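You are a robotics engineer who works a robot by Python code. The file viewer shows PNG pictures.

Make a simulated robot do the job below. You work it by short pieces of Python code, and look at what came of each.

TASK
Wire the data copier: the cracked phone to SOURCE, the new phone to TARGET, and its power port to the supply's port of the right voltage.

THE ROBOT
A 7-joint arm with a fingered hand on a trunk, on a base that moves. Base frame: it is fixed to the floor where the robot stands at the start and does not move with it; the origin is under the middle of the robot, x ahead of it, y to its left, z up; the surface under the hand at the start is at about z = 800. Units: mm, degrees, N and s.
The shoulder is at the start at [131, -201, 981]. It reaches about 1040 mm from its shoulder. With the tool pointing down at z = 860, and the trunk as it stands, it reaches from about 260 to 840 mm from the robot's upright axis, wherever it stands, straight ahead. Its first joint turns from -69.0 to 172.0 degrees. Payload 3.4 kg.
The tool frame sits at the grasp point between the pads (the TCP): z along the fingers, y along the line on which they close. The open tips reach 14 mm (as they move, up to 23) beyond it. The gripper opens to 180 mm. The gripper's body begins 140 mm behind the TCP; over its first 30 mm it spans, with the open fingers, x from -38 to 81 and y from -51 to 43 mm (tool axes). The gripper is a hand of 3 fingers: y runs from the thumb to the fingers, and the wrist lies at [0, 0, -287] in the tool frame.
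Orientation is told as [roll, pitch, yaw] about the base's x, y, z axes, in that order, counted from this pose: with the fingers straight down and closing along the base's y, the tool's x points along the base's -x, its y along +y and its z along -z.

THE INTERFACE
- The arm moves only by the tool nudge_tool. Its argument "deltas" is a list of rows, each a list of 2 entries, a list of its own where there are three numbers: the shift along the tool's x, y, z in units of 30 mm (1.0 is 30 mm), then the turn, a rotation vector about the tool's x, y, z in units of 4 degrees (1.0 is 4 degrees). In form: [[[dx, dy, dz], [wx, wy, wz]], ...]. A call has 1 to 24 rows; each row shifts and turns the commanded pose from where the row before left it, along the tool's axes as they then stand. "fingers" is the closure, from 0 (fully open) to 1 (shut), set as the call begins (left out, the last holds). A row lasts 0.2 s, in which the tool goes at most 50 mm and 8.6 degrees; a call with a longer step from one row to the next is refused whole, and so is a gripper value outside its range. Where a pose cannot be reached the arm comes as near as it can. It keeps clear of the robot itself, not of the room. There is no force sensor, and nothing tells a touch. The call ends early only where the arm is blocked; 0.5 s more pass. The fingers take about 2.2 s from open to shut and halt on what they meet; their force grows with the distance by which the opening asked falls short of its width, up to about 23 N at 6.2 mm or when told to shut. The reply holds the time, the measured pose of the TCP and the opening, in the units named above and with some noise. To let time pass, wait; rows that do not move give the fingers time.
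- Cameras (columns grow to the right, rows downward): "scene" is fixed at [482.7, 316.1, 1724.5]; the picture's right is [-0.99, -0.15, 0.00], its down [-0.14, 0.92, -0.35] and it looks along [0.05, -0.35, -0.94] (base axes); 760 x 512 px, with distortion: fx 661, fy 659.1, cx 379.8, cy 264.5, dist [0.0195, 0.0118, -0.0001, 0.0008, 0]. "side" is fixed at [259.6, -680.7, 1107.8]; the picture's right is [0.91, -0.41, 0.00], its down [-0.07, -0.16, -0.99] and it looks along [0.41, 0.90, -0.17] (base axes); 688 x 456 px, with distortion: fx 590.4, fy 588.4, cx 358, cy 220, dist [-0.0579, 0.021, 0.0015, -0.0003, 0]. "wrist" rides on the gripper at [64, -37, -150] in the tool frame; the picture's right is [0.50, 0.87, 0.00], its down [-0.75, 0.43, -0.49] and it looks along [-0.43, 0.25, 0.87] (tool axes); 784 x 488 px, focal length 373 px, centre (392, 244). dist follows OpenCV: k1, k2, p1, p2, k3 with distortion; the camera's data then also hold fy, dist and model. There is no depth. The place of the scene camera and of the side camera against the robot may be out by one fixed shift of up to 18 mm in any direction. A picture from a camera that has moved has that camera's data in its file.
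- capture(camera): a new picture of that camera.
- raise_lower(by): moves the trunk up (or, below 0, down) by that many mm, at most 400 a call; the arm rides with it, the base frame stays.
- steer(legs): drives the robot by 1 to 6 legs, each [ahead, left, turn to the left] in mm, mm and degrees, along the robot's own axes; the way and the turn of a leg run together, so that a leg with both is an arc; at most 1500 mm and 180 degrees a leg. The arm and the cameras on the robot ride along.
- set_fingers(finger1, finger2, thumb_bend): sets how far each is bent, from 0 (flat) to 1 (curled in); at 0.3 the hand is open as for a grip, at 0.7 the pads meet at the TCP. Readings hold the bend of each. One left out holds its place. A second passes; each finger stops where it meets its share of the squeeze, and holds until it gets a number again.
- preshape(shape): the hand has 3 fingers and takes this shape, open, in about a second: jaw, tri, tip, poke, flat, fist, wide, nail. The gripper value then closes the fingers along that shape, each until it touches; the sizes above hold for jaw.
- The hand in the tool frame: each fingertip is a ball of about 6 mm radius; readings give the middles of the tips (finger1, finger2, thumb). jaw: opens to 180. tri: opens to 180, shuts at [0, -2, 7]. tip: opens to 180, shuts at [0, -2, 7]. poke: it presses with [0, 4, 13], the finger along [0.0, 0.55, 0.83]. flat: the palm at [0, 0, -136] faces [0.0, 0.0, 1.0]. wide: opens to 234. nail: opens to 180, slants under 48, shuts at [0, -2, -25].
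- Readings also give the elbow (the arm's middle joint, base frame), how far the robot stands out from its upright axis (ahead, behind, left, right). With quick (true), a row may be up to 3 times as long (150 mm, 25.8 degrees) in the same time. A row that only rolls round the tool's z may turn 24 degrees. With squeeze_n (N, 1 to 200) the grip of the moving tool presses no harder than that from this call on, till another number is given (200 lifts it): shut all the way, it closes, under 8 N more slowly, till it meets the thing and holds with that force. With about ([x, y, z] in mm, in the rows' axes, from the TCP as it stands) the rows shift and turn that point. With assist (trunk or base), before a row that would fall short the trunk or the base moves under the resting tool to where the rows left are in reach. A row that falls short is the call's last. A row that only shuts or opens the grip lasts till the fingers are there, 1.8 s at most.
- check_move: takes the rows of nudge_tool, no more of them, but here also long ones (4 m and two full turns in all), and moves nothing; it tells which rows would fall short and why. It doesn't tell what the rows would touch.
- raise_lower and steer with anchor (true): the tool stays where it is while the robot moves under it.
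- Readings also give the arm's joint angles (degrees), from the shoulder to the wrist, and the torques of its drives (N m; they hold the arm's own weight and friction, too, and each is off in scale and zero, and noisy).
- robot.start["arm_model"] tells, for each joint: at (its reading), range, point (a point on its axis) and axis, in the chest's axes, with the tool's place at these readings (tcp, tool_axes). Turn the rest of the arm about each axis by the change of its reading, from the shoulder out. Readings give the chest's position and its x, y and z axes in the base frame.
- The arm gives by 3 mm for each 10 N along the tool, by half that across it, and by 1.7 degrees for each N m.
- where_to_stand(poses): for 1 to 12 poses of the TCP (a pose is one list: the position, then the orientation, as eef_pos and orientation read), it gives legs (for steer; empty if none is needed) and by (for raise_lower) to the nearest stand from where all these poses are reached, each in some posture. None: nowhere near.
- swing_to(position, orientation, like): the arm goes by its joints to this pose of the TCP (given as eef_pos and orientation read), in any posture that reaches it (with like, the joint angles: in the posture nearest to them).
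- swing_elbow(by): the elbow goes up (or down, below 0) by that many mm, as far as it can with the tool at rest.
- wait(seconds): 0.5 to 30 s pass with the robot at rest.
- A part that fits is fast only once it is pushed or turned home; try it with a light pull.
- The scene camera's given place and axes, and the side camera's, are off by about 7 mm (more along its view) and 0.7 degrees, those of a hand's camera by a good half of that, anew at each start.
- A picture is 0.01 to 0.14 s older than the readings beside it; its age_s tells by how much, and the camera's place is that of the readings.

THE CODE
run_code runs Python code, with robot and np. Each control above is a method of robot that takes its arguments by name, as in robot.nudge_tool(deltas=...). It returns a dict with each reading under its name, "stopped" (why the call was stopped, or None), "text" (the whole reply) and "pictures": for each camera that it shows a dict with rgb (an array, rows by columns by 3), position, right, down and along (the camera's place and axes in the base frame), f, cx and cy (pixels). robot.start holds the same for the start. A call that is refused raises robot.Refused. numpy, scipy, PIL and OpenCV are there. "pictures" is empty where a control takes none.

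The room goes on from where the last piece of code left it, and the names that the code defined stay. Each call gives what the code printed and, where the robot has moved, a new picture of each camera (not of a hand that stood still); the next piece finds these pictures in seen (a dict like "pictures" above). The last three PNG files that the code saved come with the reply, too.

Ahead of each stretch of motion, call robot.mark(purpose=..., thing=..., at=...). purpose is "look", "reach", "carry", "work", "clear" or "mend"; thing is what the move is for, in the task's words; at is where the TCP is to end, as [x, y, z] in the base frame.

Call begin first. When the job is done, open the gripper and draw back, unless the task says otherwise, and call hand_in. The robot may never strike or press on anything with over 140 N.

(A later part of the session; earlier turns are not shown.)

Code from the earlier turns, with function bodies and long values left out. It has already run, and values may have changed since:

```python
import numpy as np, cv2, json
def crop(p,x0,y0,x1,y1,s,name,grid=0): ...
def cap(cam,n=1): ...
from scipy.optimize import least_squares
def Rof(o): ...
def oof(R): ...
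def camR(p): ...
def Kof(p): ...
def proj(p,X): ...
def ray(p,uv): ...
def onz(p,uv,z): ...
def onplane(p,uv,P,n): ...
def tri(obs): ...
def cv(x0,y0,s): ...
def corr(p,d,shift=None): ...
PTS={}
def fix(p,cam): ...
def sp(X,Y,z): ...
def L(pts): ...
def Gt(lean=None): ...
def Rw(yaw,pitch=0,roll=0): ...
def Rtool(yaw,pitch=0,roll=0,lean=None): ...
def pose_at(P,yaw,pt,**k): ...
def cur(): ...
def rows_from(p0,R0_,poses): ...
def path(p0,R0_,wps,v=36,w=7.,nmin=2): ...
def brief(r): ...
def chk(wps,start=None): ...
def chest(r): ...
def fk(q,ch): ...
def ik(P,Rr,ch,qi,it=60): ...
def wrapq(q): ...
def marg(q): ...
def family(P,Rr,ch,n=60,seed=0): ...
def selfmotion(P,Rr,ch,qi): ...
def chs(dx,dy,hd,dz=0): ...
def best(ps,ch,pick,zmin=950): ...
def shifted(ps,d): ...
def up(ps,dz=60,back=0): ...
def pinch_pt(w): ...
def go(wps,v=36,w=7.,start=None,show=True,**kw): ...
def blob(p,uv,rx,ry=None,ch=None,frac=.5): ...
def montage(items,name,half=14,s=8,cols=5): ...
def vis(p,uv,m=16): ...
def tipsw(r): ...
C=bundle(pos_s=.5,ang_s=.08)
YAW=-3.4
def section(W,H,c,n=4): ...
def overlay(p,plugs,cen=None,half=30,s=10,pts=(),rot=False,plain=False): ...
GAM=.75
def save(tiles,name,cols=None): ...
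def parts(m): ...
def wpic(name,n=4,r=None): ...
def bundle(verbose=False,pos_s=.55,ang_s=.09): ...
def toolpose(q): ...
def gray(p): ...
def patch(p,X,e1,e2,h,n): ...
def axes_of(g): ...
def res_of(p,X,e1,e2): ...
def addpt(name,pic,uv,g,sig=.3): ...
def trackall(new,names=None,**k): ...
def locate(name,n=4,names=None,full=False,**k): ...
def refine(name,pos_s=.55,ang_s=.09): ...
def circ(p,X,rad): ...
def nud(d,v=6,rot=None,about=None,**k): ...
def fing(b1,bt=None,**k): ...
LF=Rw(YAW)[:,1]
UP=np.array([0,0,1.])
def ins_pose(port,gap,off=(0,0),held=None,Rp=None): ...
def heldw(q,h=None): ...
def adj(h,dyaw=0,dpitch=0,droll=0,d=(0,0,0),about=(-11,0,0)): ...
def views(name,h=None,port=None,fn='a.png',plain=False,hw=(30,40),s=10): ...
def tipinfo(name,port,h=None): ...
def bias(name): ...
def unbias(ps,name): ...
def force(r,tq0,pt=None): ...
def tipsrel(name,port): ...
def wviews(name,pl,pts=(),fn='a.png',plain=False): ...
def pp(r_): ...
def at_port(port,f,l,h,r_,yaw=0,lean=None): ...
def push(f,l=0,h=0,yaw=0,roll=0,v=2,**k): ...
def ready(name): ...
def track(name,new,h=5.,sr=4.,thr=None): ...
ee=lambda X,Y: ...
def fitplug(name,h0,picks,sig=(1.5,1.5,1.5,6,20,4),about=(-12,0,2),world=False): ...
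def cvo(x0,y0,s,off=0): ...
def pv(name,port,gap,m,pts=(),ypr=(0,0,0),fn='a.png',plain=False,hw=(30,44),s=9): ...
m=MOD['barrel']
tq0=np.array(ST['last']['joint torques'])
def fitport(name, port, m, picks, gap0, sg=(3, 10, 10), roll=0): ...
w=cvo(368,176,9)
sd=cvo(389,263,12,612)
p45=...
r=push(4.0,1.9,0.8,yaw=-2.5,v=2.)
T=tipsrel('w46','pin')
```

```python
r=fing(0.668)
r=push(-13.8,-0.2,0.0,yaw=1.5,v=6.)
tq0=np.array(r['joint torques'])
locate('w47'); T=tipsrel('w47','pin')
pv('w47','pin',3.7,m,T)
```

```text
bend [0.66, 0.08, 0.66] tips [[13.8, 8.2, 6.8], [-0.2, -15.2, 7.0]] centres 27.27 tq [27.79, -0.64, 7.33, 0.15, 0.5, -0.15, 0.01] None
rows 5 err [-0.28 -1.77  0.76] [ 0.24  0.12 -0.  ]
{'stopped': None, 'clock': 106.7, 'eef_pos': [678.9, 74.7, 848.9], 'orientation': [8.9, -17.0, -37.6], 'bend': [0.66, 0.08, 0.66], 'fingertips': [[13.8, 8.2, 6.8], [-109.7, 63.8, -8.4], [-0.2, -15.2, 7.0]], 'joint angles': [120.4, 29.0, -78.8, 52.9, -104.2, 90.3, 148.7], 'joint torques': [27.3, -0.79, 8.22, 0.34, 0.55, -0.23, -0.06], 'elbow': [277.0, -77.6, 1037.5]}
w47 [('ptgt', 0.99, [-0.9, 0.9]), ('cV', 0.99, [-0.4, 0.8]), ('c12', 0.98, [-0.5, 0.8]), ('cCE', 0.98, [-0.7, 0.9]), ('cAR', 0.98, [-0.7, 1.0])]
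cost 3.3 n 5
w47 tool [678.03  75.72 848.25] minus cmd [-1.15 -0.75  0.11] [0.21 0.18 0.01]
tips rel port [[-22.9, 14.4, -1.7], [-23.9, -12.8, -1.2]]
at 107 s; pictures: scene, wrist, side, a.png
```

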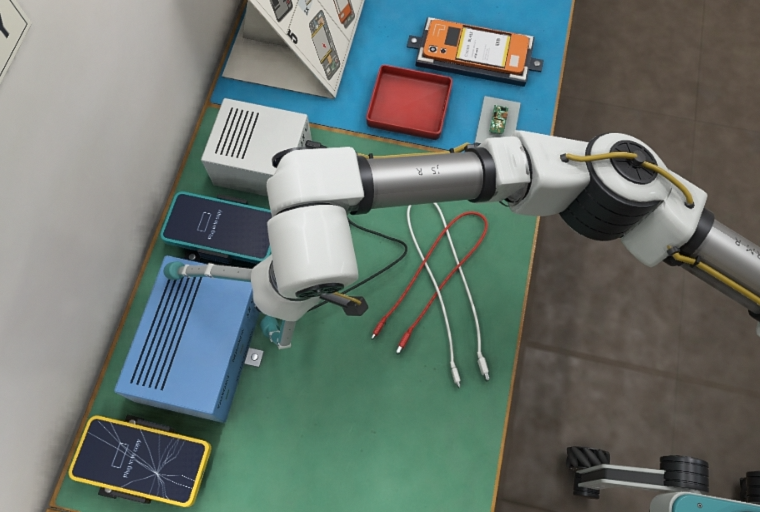

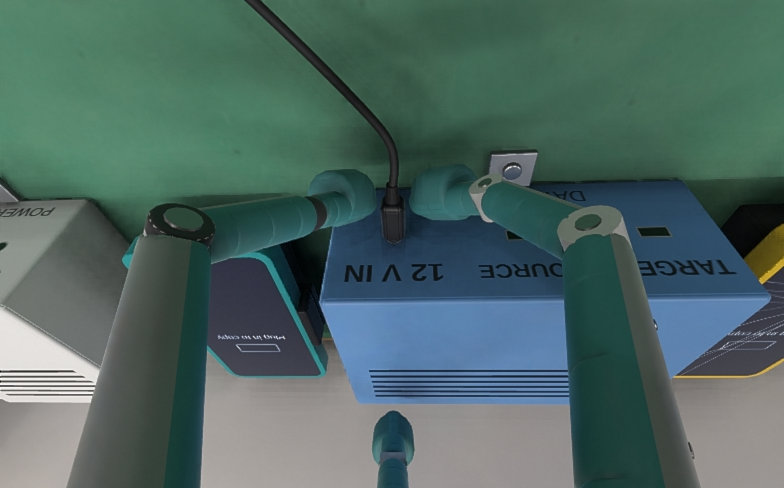

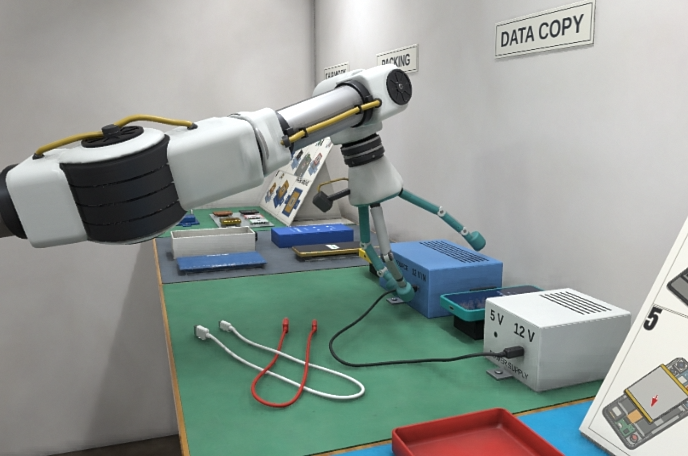

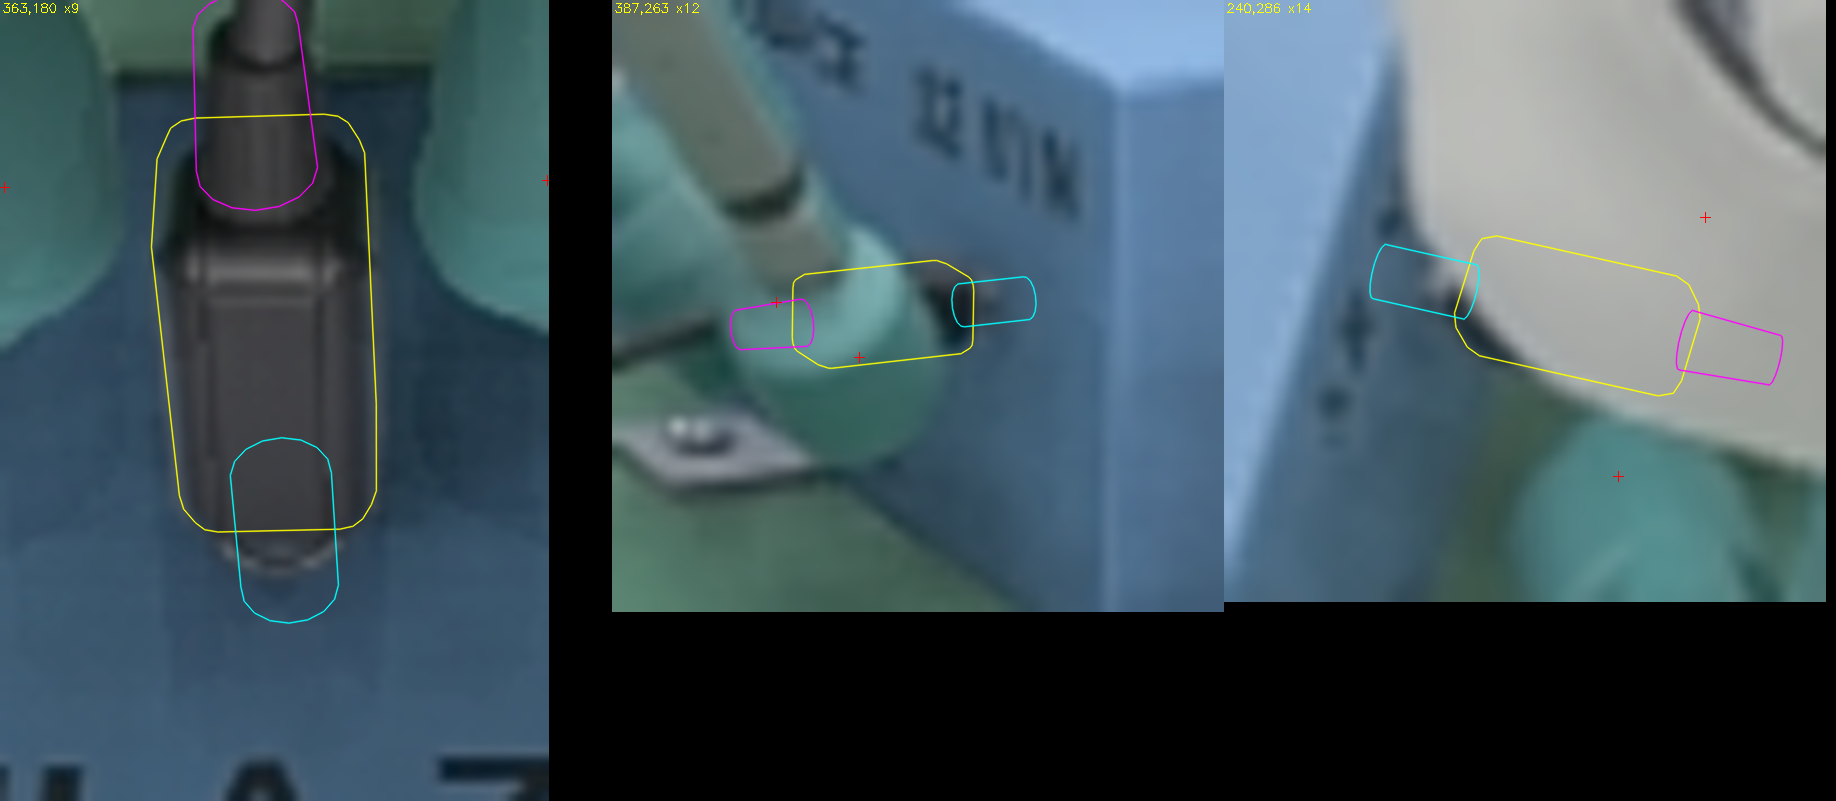

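```python
r=fing(0.72,0.691); print(force(r,tq0))
r=push(13.0,0.3,0.4,yaw=-1.0,v=6.); print(force(r,tq0))
locate('w48'); T=tipsrel('w48','pin')
pv('w48','pin',0,m,T)
```

```text
bend [0.68, 0.08, 0.69] tips [[8.5, 7.1, 6.5], [0.3, -9.5, 7.6]] centres 18.55 tq [28.65, -0.79, 8.57, -0.72, 0.05, -1.24, -0.07] None
[ 3.75 -0.04  0.85]
rows 5 err [-4.16 -1.47 -0.34] [ 0.31  0.82 -0.02]
{'stopped': None, 'clock': 109.2, 'eef_pos': [688.0, 74.5, 848.2], 'orientation': [8.5, -16.4, -38.5], 'bend': [0.68, 0.08, 0.69], 'fingertips': [[13.3, 2.3, 6.5], [-109.7, 63.8, -8.4], [0.8, -11.3, 7.4]], 'joint angles': [120.6, 26.7, -78.8, 47.8, -104.3, 90.2, 147.0], 'joint torques': [31.06, -1.53, 8.12, -1.56, -1.07, -3.44, -0.1], 'elbow': [286.0, -60.2, 1040.7]}
[12.21 -0.23  1.07]
w48 [('ptgt', 0.99, [-0.0, -0.7]), ('cV', 0.98, [-0.3, -0.7]), ('c12', 0.98, [-0.3, -0.7]), ('cCE', 0.98, [-0.3, -0.6]), ('cDA', 0.96, [-0.2, -0.7]), ('cET', 0.98, [-0.1, -0.4]), ('cAR', 0.99, [-0.0, -0.4])]
cost 2.1 n 7
w48 tool [686.58  75.   848.9 ] minus cmd [-5.58 -0.97  0.36] [0.27 0.74 0.04]
tips rel port [[-17.0, 9.1, -1.4], [-14.2, -9.2, -0.6]]
at 109 s; pictures: scene, wrist, side, a.png
```

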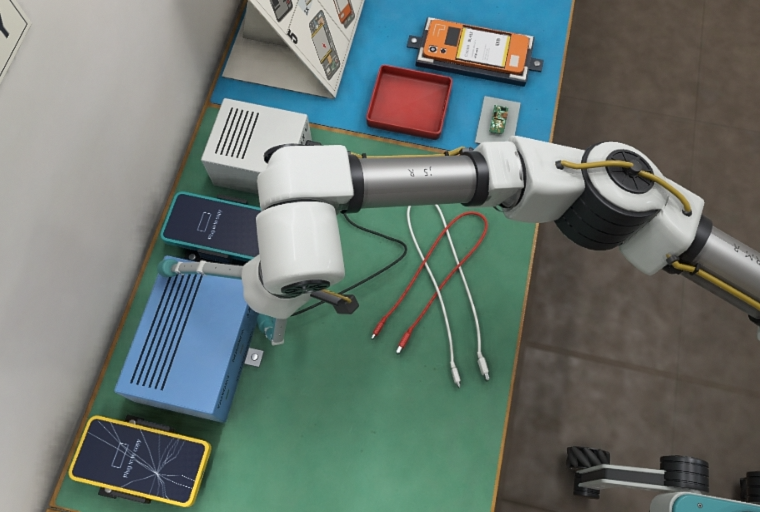

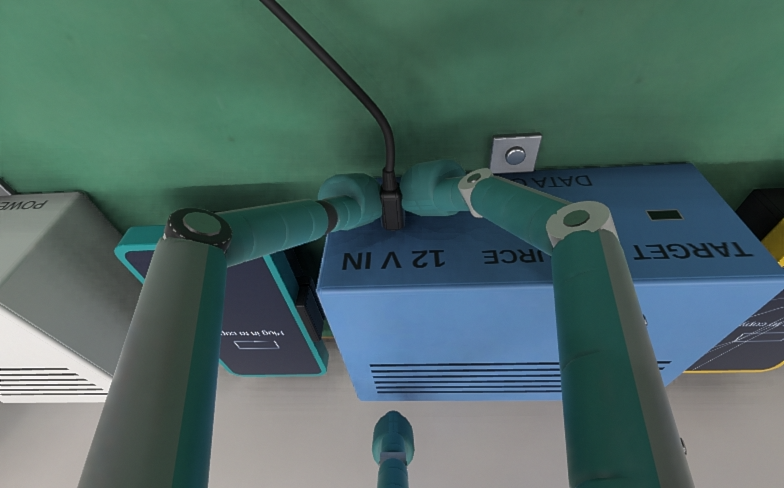

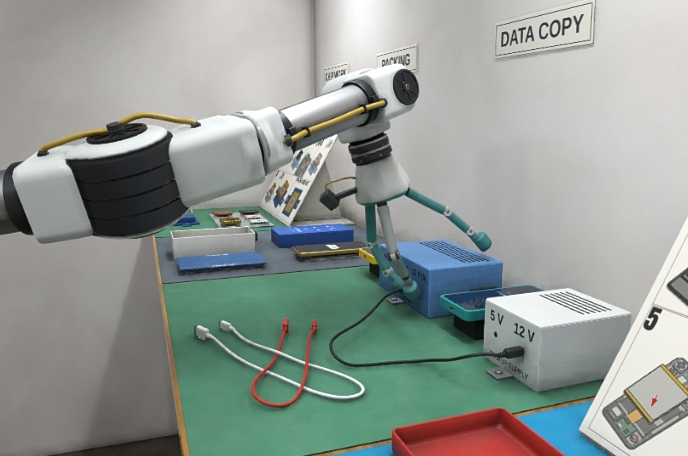

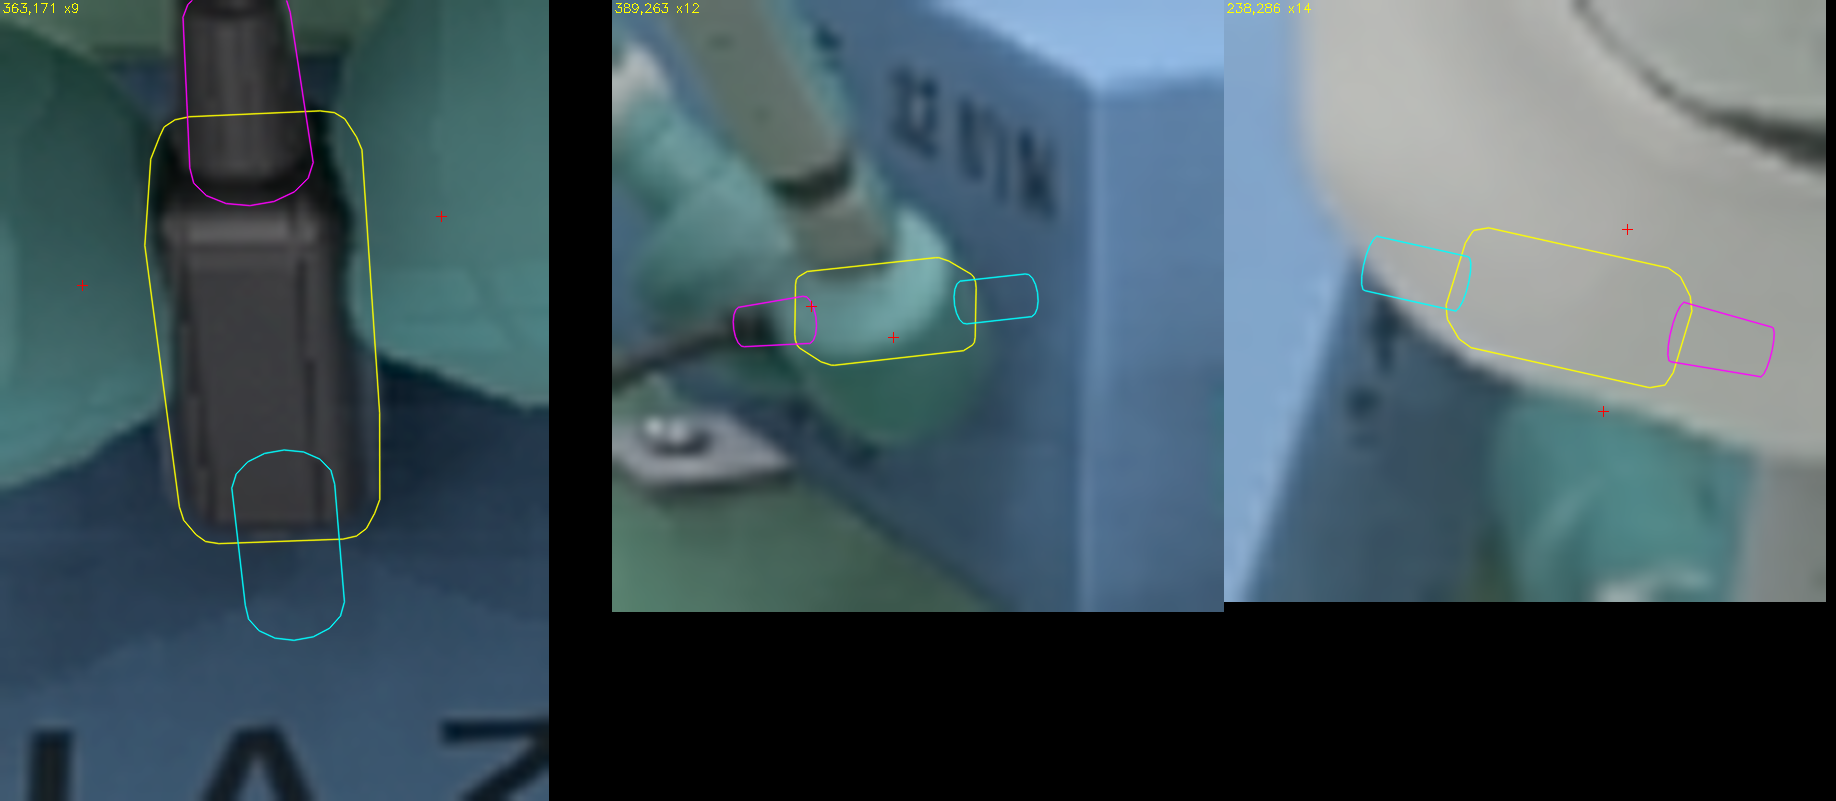

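```python
w=cvo(363,171,9); sd=cvo(389,263,12,612)
p48=fitport('w48','pin',m,[('w',(-.6,0,4.8),w(268,524),.5),('w',(-21.3,0,4.8),w(243,228),.5),('w',(-22,0,3),w(243,185),.7),('side',(-31,0,0),sd(None,333),.7)],1)
GAM0=GAM; GAM=.55
save([overlay(C['w48'],[(PTS['pin'],Rw(YAW),m)],half=(26,36),s=10,plain=True),overlay(C['w47'],[(PTS['pin'],Rw(YAW),m)],half=(26,36),s=10,plain=True),overlay(C['w26'],[(PTS['p12'],Rw(YAW),m)],half=(26,36),s=10)],'a.png'); GAM=GAM0
```

```text
gap,yaw,pitch,roll,l,h [ 1.28 -0.5   0.69  4.5  -0.12 -0.08] res [ 0.4  0.4 -0.3 -0.8  0.2  0.5 -0.9] sd [0.48 0.71 1.11 3.82 0.27 0.29]
at 109 s; pictures: a.png
```

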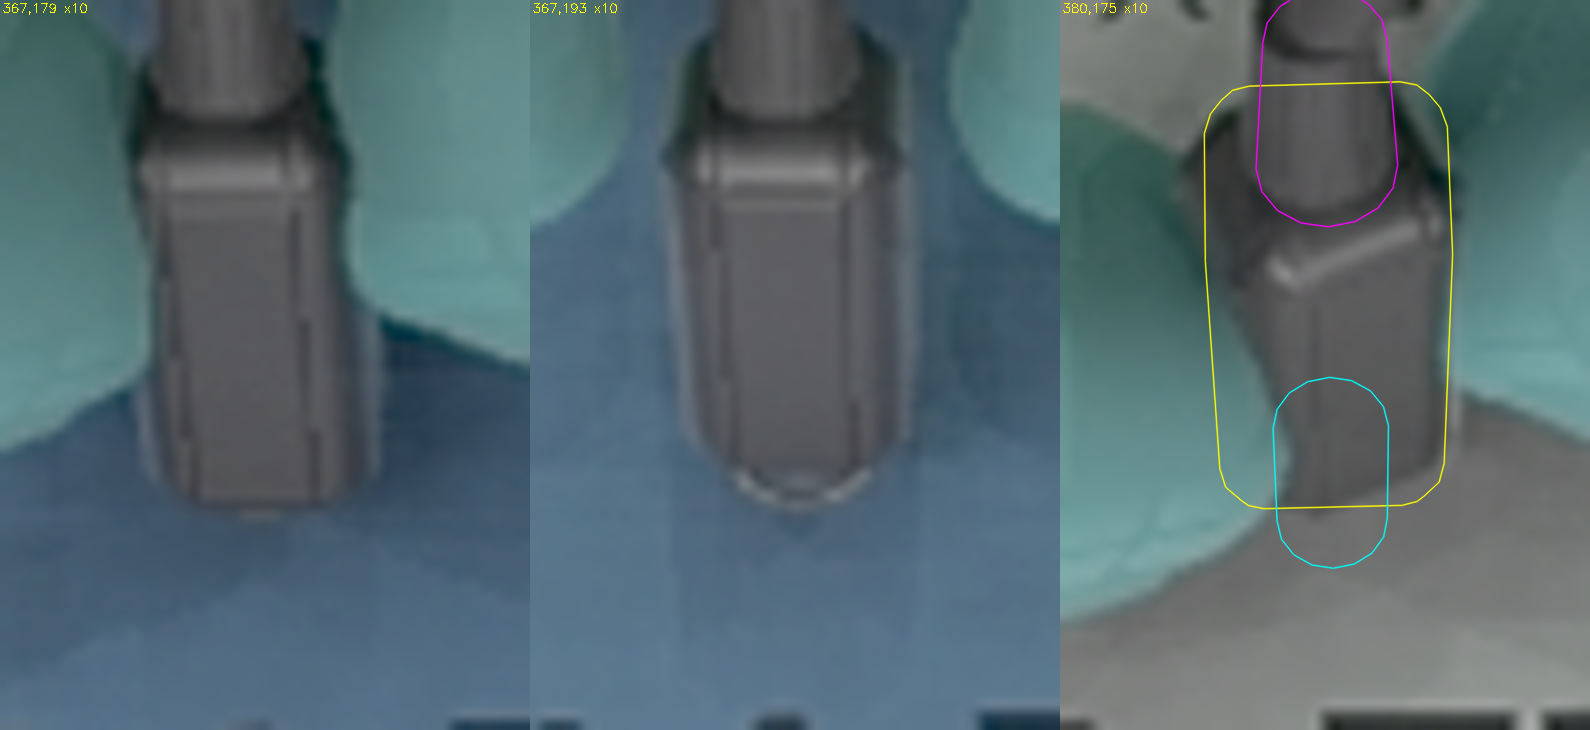

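```python
r=push(4.5,0.4,0.0,yaw=-1.5,v=4.); print(force(r,tq0))
locate('w49'); T=tipsrel('w49','pin')
GAM=.55
save([overlay(C['w48'],[(PTS['pin'],Rw(YAW),m)],half=(26,36),s=10,plain=True),overlay(C['w49'],[(PTS['pin'],Rw(YAW),m)],half=(26,36),s=10,plain=True),overlay(C['w49'],[(PTS['pin'],Rw(YAW),m)],half=(26,36),s=10)],'a.png'); GAM=GAM0
```

```text
rows 3 err [-3.97 -1.35  0.76] [ 0.26  0.88 -0.05]
{'stopped': None, 'clock': 110.1, 'eef_pos': [692.7, 74.6, 849.3], 'orientation': [8.4, -16.4, -40.0], 'bend': [0.68, 0.08, 0.69], 'fingertips': [[13.9, 0.9, 7.1], [-109.7, 63.8, -8.4], [0.8, -11.3, 7.4]], 'joint angles': [120.8, 25.5, -79.0, 45.9, -104.8, 90.3, 147.8], 'joint torques': [30.55, -2.43, 8.2, -0.86, -0.62, -3.77, -0.1], 'elbow': [289.8, -52.3, 1040.8]}
[12.81  1.55  0.33]
w49 [('ptgt', 0.99, [-2.1, 1.1]), ('cV', 0.99, [-0.2, 0.8]), ('c12', 0.98, [-0.3, 0.9]), ('cCE', 0.98, [-0.7, 0.9]), ('cDA', 0.95, [-0.9, 1.3]), ('cET', 0.98, [-1.0, 1.1]), ('cAR', 0.98, [-1.2, 1.2])]
cost 23.4 n 7
w49 tool [690.78  75.2  848.88] minus cmd [-5.89 -0.75  0.34] [0.26 0.91 0.05]
tips rel port [[-13.7, 8.9, -2.3], [-10.3, -8.6, -0.6]]
at 110 s; pictures: scene, wrist, side, a.png
```

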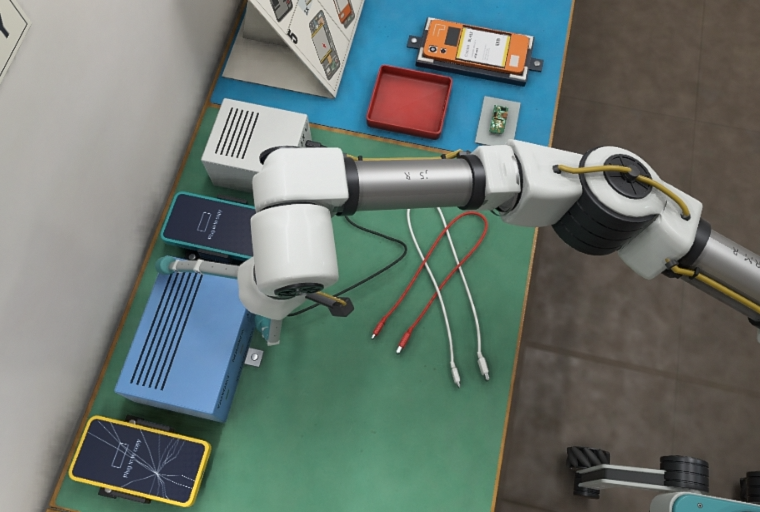

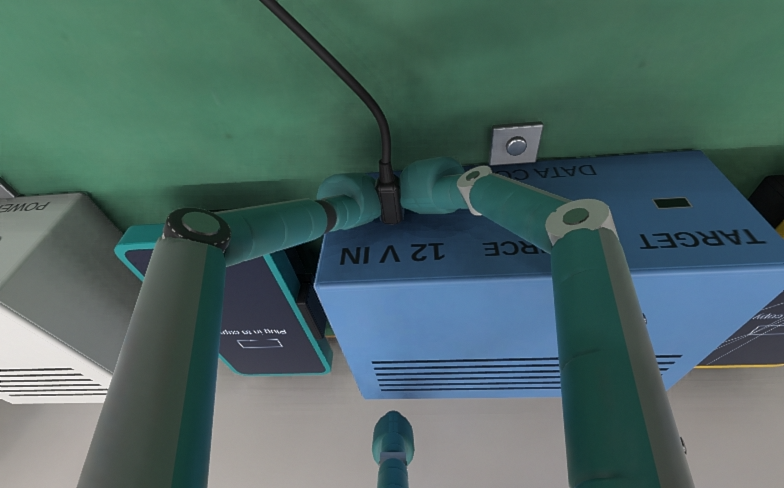

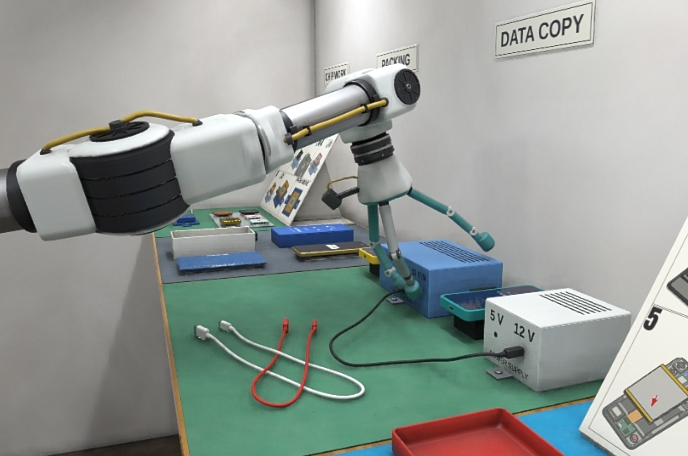

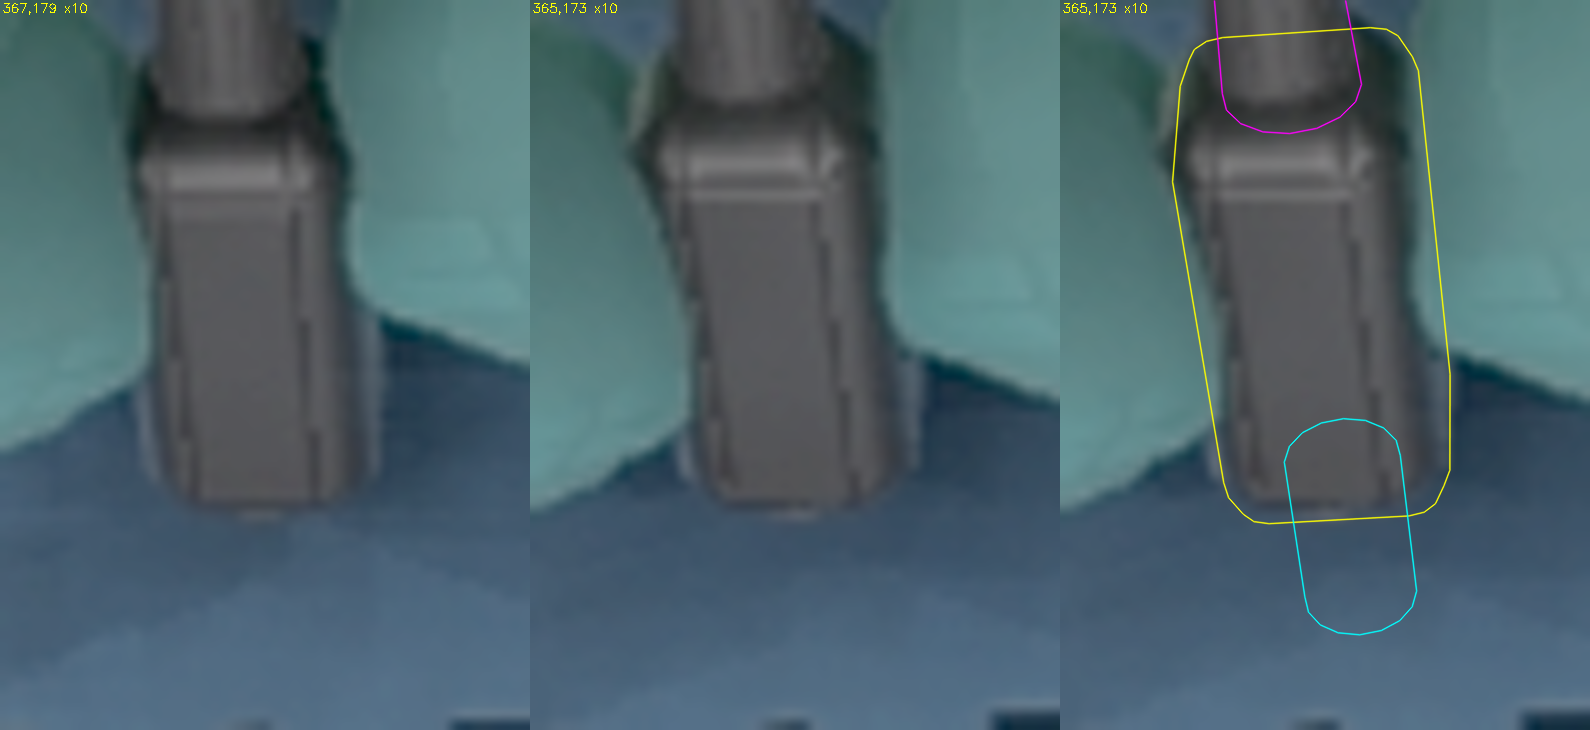

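```python
sq,cq=ready('w49')
pl1=(PTS['p12'],Rw(YAW,0,-25),m)
for n in ['w27','w28','w31','w34','w40','w43','w47']: print(n,proj(C[n],PTS['p12'])[0])
big=cap('scene',16); bq=fix(big,'scene'); big2=cap('side',16); bs=fix(big2,'side')
GAM=.8
save([overlay(bq,[pl1],half=(18,14),s=22,plain=True),overlay(bs,[pl1],half=(22,16),s=18,plain=True),overlay(bq,[pl1],half=(18,14),s=22),overlay(bs,[pl1],half=(22,16),s=18)],'a.png',2)
GAM=.55
save([overlay(C[n],[pl1],half=(26,36),s=9,plain=p_) for p_ in (True,False) for n in ['w24','w25','w26']],'b.png',3); GAM=GAM0
```

```text
w27 [857.01 615.06]
w28 [926.07 598.32]
w31 [616.31 580.18]
w34 [-81.55 239.52]
w40 [-119.    228.24]
w43 [-103.12  242.09]
w47 [-99.33 248.62]
at 110 s; pictures: a.png, b.png
```

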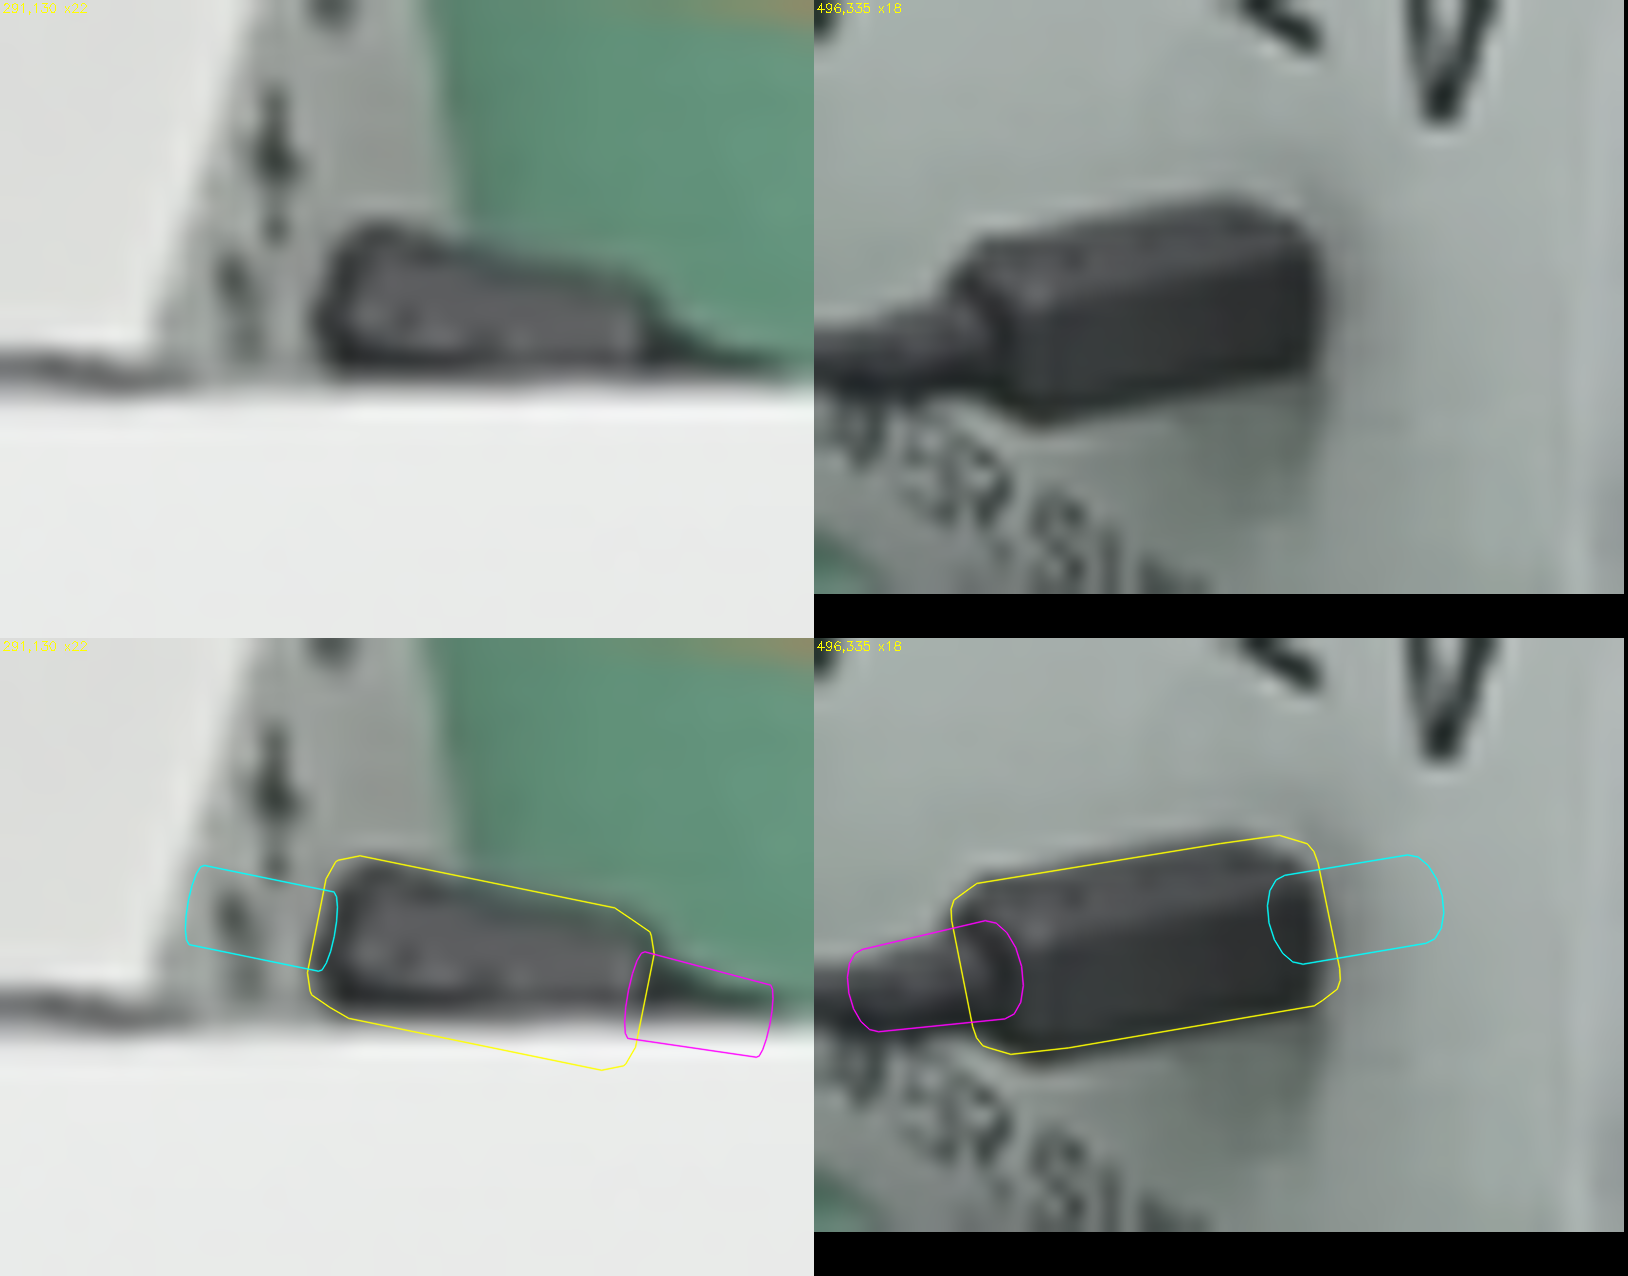

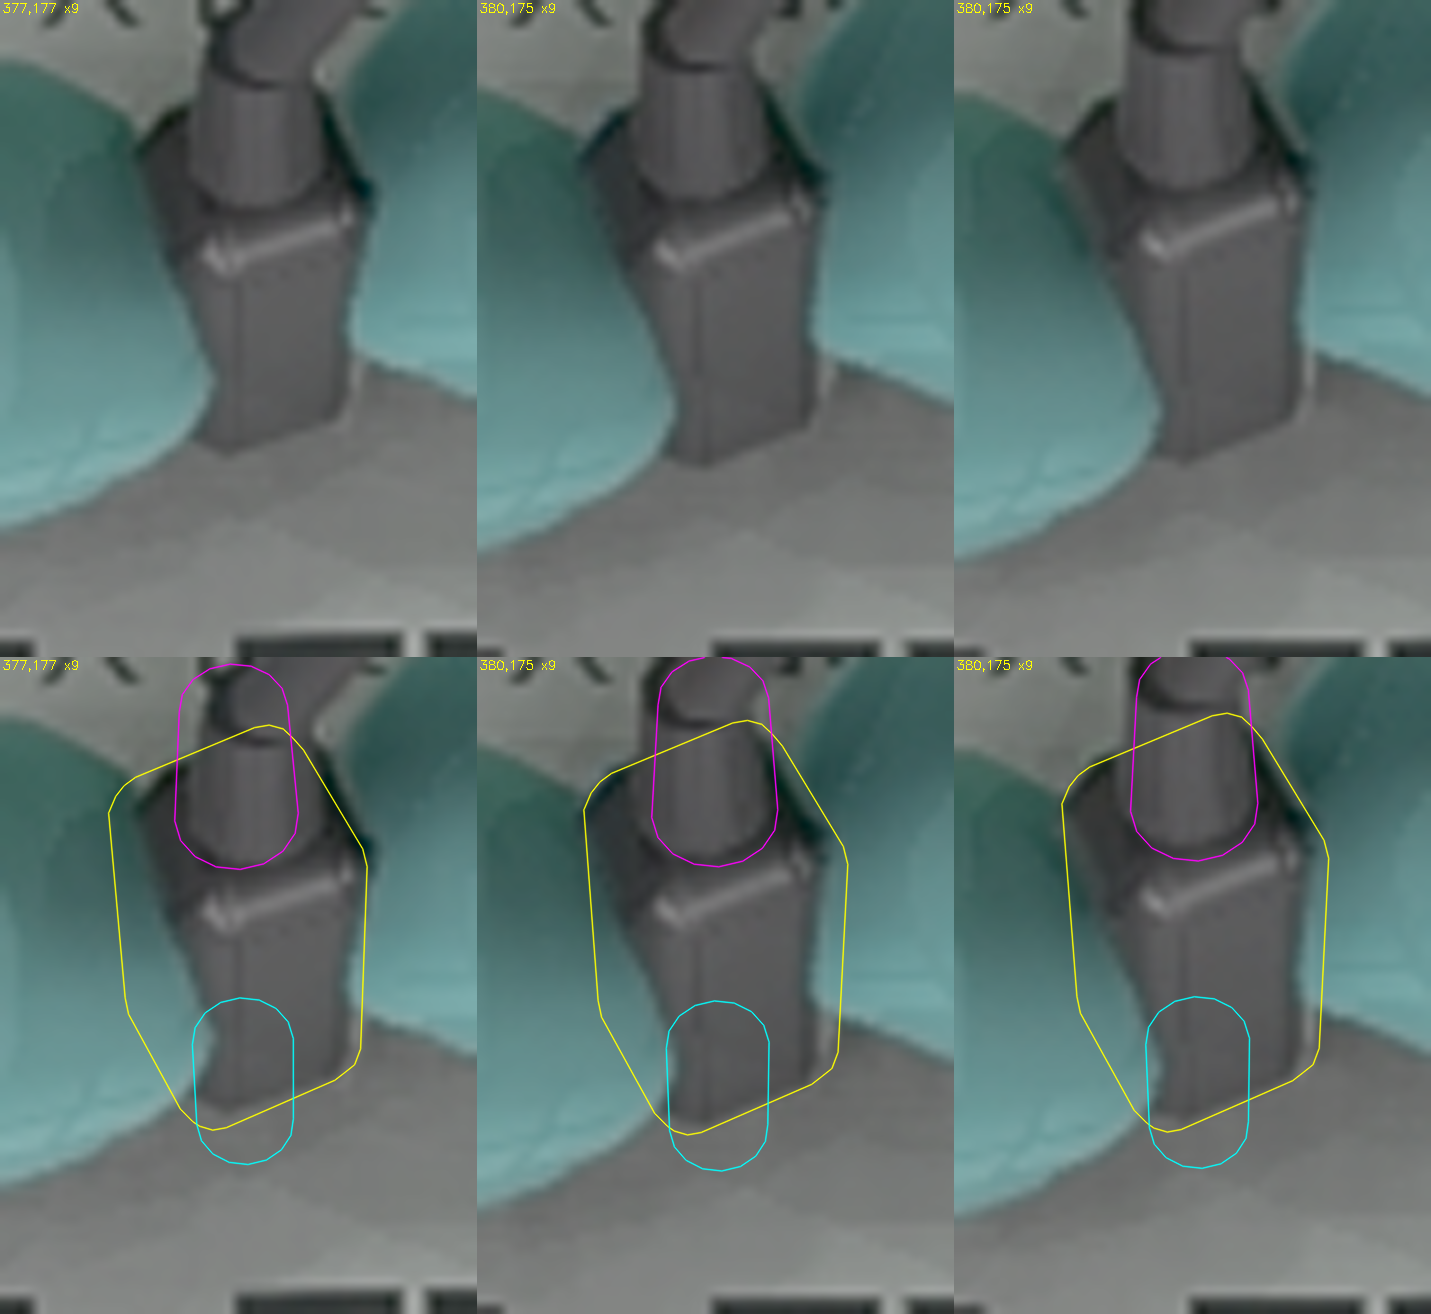

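```python
def vis(P,names=None):
    out=[]
    for n in names or C:
        if n[0]!='w': continue
        q=C[n]; uv=proj(q,P)[0]; d=(np.array(P)-q['position'])@q['along']
        if d>0 and 15<uv[0]<770 and 10<uv[1]<478: out.append((round(d),n,uv.round().tolist()))
    return sorted(out)
PL0={'rC':(526,70,807),'rA':(488,82,809),'wC':(410,117,807),'wA':(374,99,809)}
for k,P in PL0.items(): print(k,vis(P)[:8])
for k in ['pteal','pyel','psrc','ptgt']: print(k,vis(PTS[k])[:14])
```

```text
rC [(95, 'w4', [436.0, 22.0]), (95, 'w5', [432.0, 23.0]), (99, 'w29', [262.0, 39.0]), (99, 'w30', [261.0, 40.0]), (102, 'w28', [264.0, 45.0]), (192, 'w2', [414.0, 76.0]), (505, 'w0', [528.0, 324.0]), (524, 'w1', [275.0, 341.0])]
rA [(96, 'w32', [442.0, 38.0]), (96, 'w33', [441.0, 39.0]), (105, 'w4', [567.0, 67.0]), (105, 'w5', [563.0, 67.0]), (107, 'w30', [405.0, 78.0]), (108, 'w29', [405.0, 77.0]), (108, 'w3', [560.0, 48.0]), (109, 'w27', [422.0, 30.0])]
wC [(136, 'w30', [620.0, 147.0]), (137, 'w29', [619.0, 146.0]), (137, 'w4', [739.0, 144.0]), (137, 'w5', [735.0, 144.0]), (140, 'w28', [614.0, 148.0]), (140, 'w3', [729.0, 127.0]), (141, 'w27', [622.0, 111.0]), (148, 'w32', [587.0, 167.0])]
wA [(117, 'w30', [768.0, 111.0]), (118, 'w29', [766.0, 110.0]), (121, 'w28', [756.0, 114.0]), (124, 'w27', [762.0, 75.0]), (141, 'w32', [702.0, 161.0]), (141, 'w33', [701.0, 161.0]), (145, 'w31', [685.0, 121.0]), (220, 'w2', [667.0, 124.0])]
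pteal [(172, 'w26', [758.0, 209.0]), (173, 'w22', [747.0, 209.0]), (174, 'w25', [754.0, 210.0]), (177, 'w23', [742.0, 213.0]), (177, 'w24', [745.0, 211.0]), (179, 'w39', [174.0, 211.0]), (181, 'w38', [179.0, 211.0]), (182, 'w36', [179.0, 224.0]), (182, 'w37', [180.0, 217.0]), (184, 'w45', [189.0, 232.0]), (184, 'w46', [187.0, 227.0]), (185, 'w49', [186.0, 230.0]), (186, 'w41', [191.0, 241.0]), (186, 'w42', [190.0, 240.0])]
pyel [(291, 'w5', [170.0, 338.0]), (292, 'w4', [173.0, 335.0]), (293, 'w3', [173.0, 328.0]), (296, 'w27', [126.0, 320.0]), (301, 'w30', [134.0, 340.0]), (302, 'w29', [135.0, 340.0]), (304, 'w28', [136.0, 339.0]), (383, 'w2', [220.0, 284.0]), (611, 'w0', [571.0, 466.0]), (630, 'w1', [359.0, 476.0])]
psrc [(170, 'w49', [527.0, 211.0]), (171, 'w46', [529.0, 213.0]), (175, 'w48', [526.0, 220.0]), (177, 'w45', [528.0, 228.0]), (181, 'w47', [521.0, 234.0]), (183, 'w39', [514.0, 229.0]), (183, 'w43', [521.0, 235.0]), (183, 'w44', [522.0, 239.0]), (184, 'w38', [516.0, 229.0]), (186, 'w35', [517.0, 231.0]), (186, 'w36', [512.0, 242.0]), (186, 'w37', [514.0, 234.0]), (186, 'w41', [520.0, 240.0]), (186, 'w42', [519.0, 240.0])]
ptgt [(165, 'w49', [671.0, 203.0]), (166, 'w46', [672.0, 207.0]), (171, 'w48', [664.0, 215.0]), (174, 'w45', [663.0, 226.0]), (178, 'w47', [653.0, 231.0]), (180, 'w44', [653.0, 238.0]), (181, 'w43', [651.0, 233.0]), (184, 'w39', [639.0, 236.0]), (186, 'w35', [642.0, 230.0]), (186, 'w38', [639.0, 236.0]), (186, 'w41', [645.0, 240.0]), (186, 'w42', [644.0, 240.0]), (187, 'w37', [637.0, 241.0]), (188, 'w36', [634.0, 248.0])]
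at 110 s; pictures: none, as the robot has not moved
```

```python
def tile(n,P,half=(45,35),s=5,g=.8,q=None):
    q=q or C[n]; uv=proj(q,P)[0]; hx,hy=half; x0,y0=int(round(uv[0]))-hx,int(round(uv[1]))-hy
    im=cv2.copyMakeBorder(q['rgb'],200,200,200,200,cv2.BORDER_CONSTANT)[y0+200:y0+201+2*hy,x0+200:x0+201+2*hx]
    c=cv2.resize((255*(im/255.)**g).astype(np.uint8),None,fx=s,fy=s,interpolation=cv2.INTER_CUBIC); cv2.putText(c,f'{n} {x0},{y0} x{s}',(2,12),0,.42,(255,255,0),1); return c
save([tile(n,PL0[k],(62,48),5) for k,ns in [('rC',['w28','w2','w4']),('rA',['w29','w4','w32']),('wC',['w28','w32','w4'])] for n in ns],'a.png',3)
save([tile(n,PL0['wA'],(62,48),5) for n in ['w32','w31','w2']]+[tile(n,PTS['pteal'],(30,24),10) for n in ['w26','w22','w34']]+[tile(n,PTS['pyel'],(30,24),10) for n in ['w5','w27','w2']],'b.png',3)
```

```text
at 110 s; pictures: a.png, b.png
```

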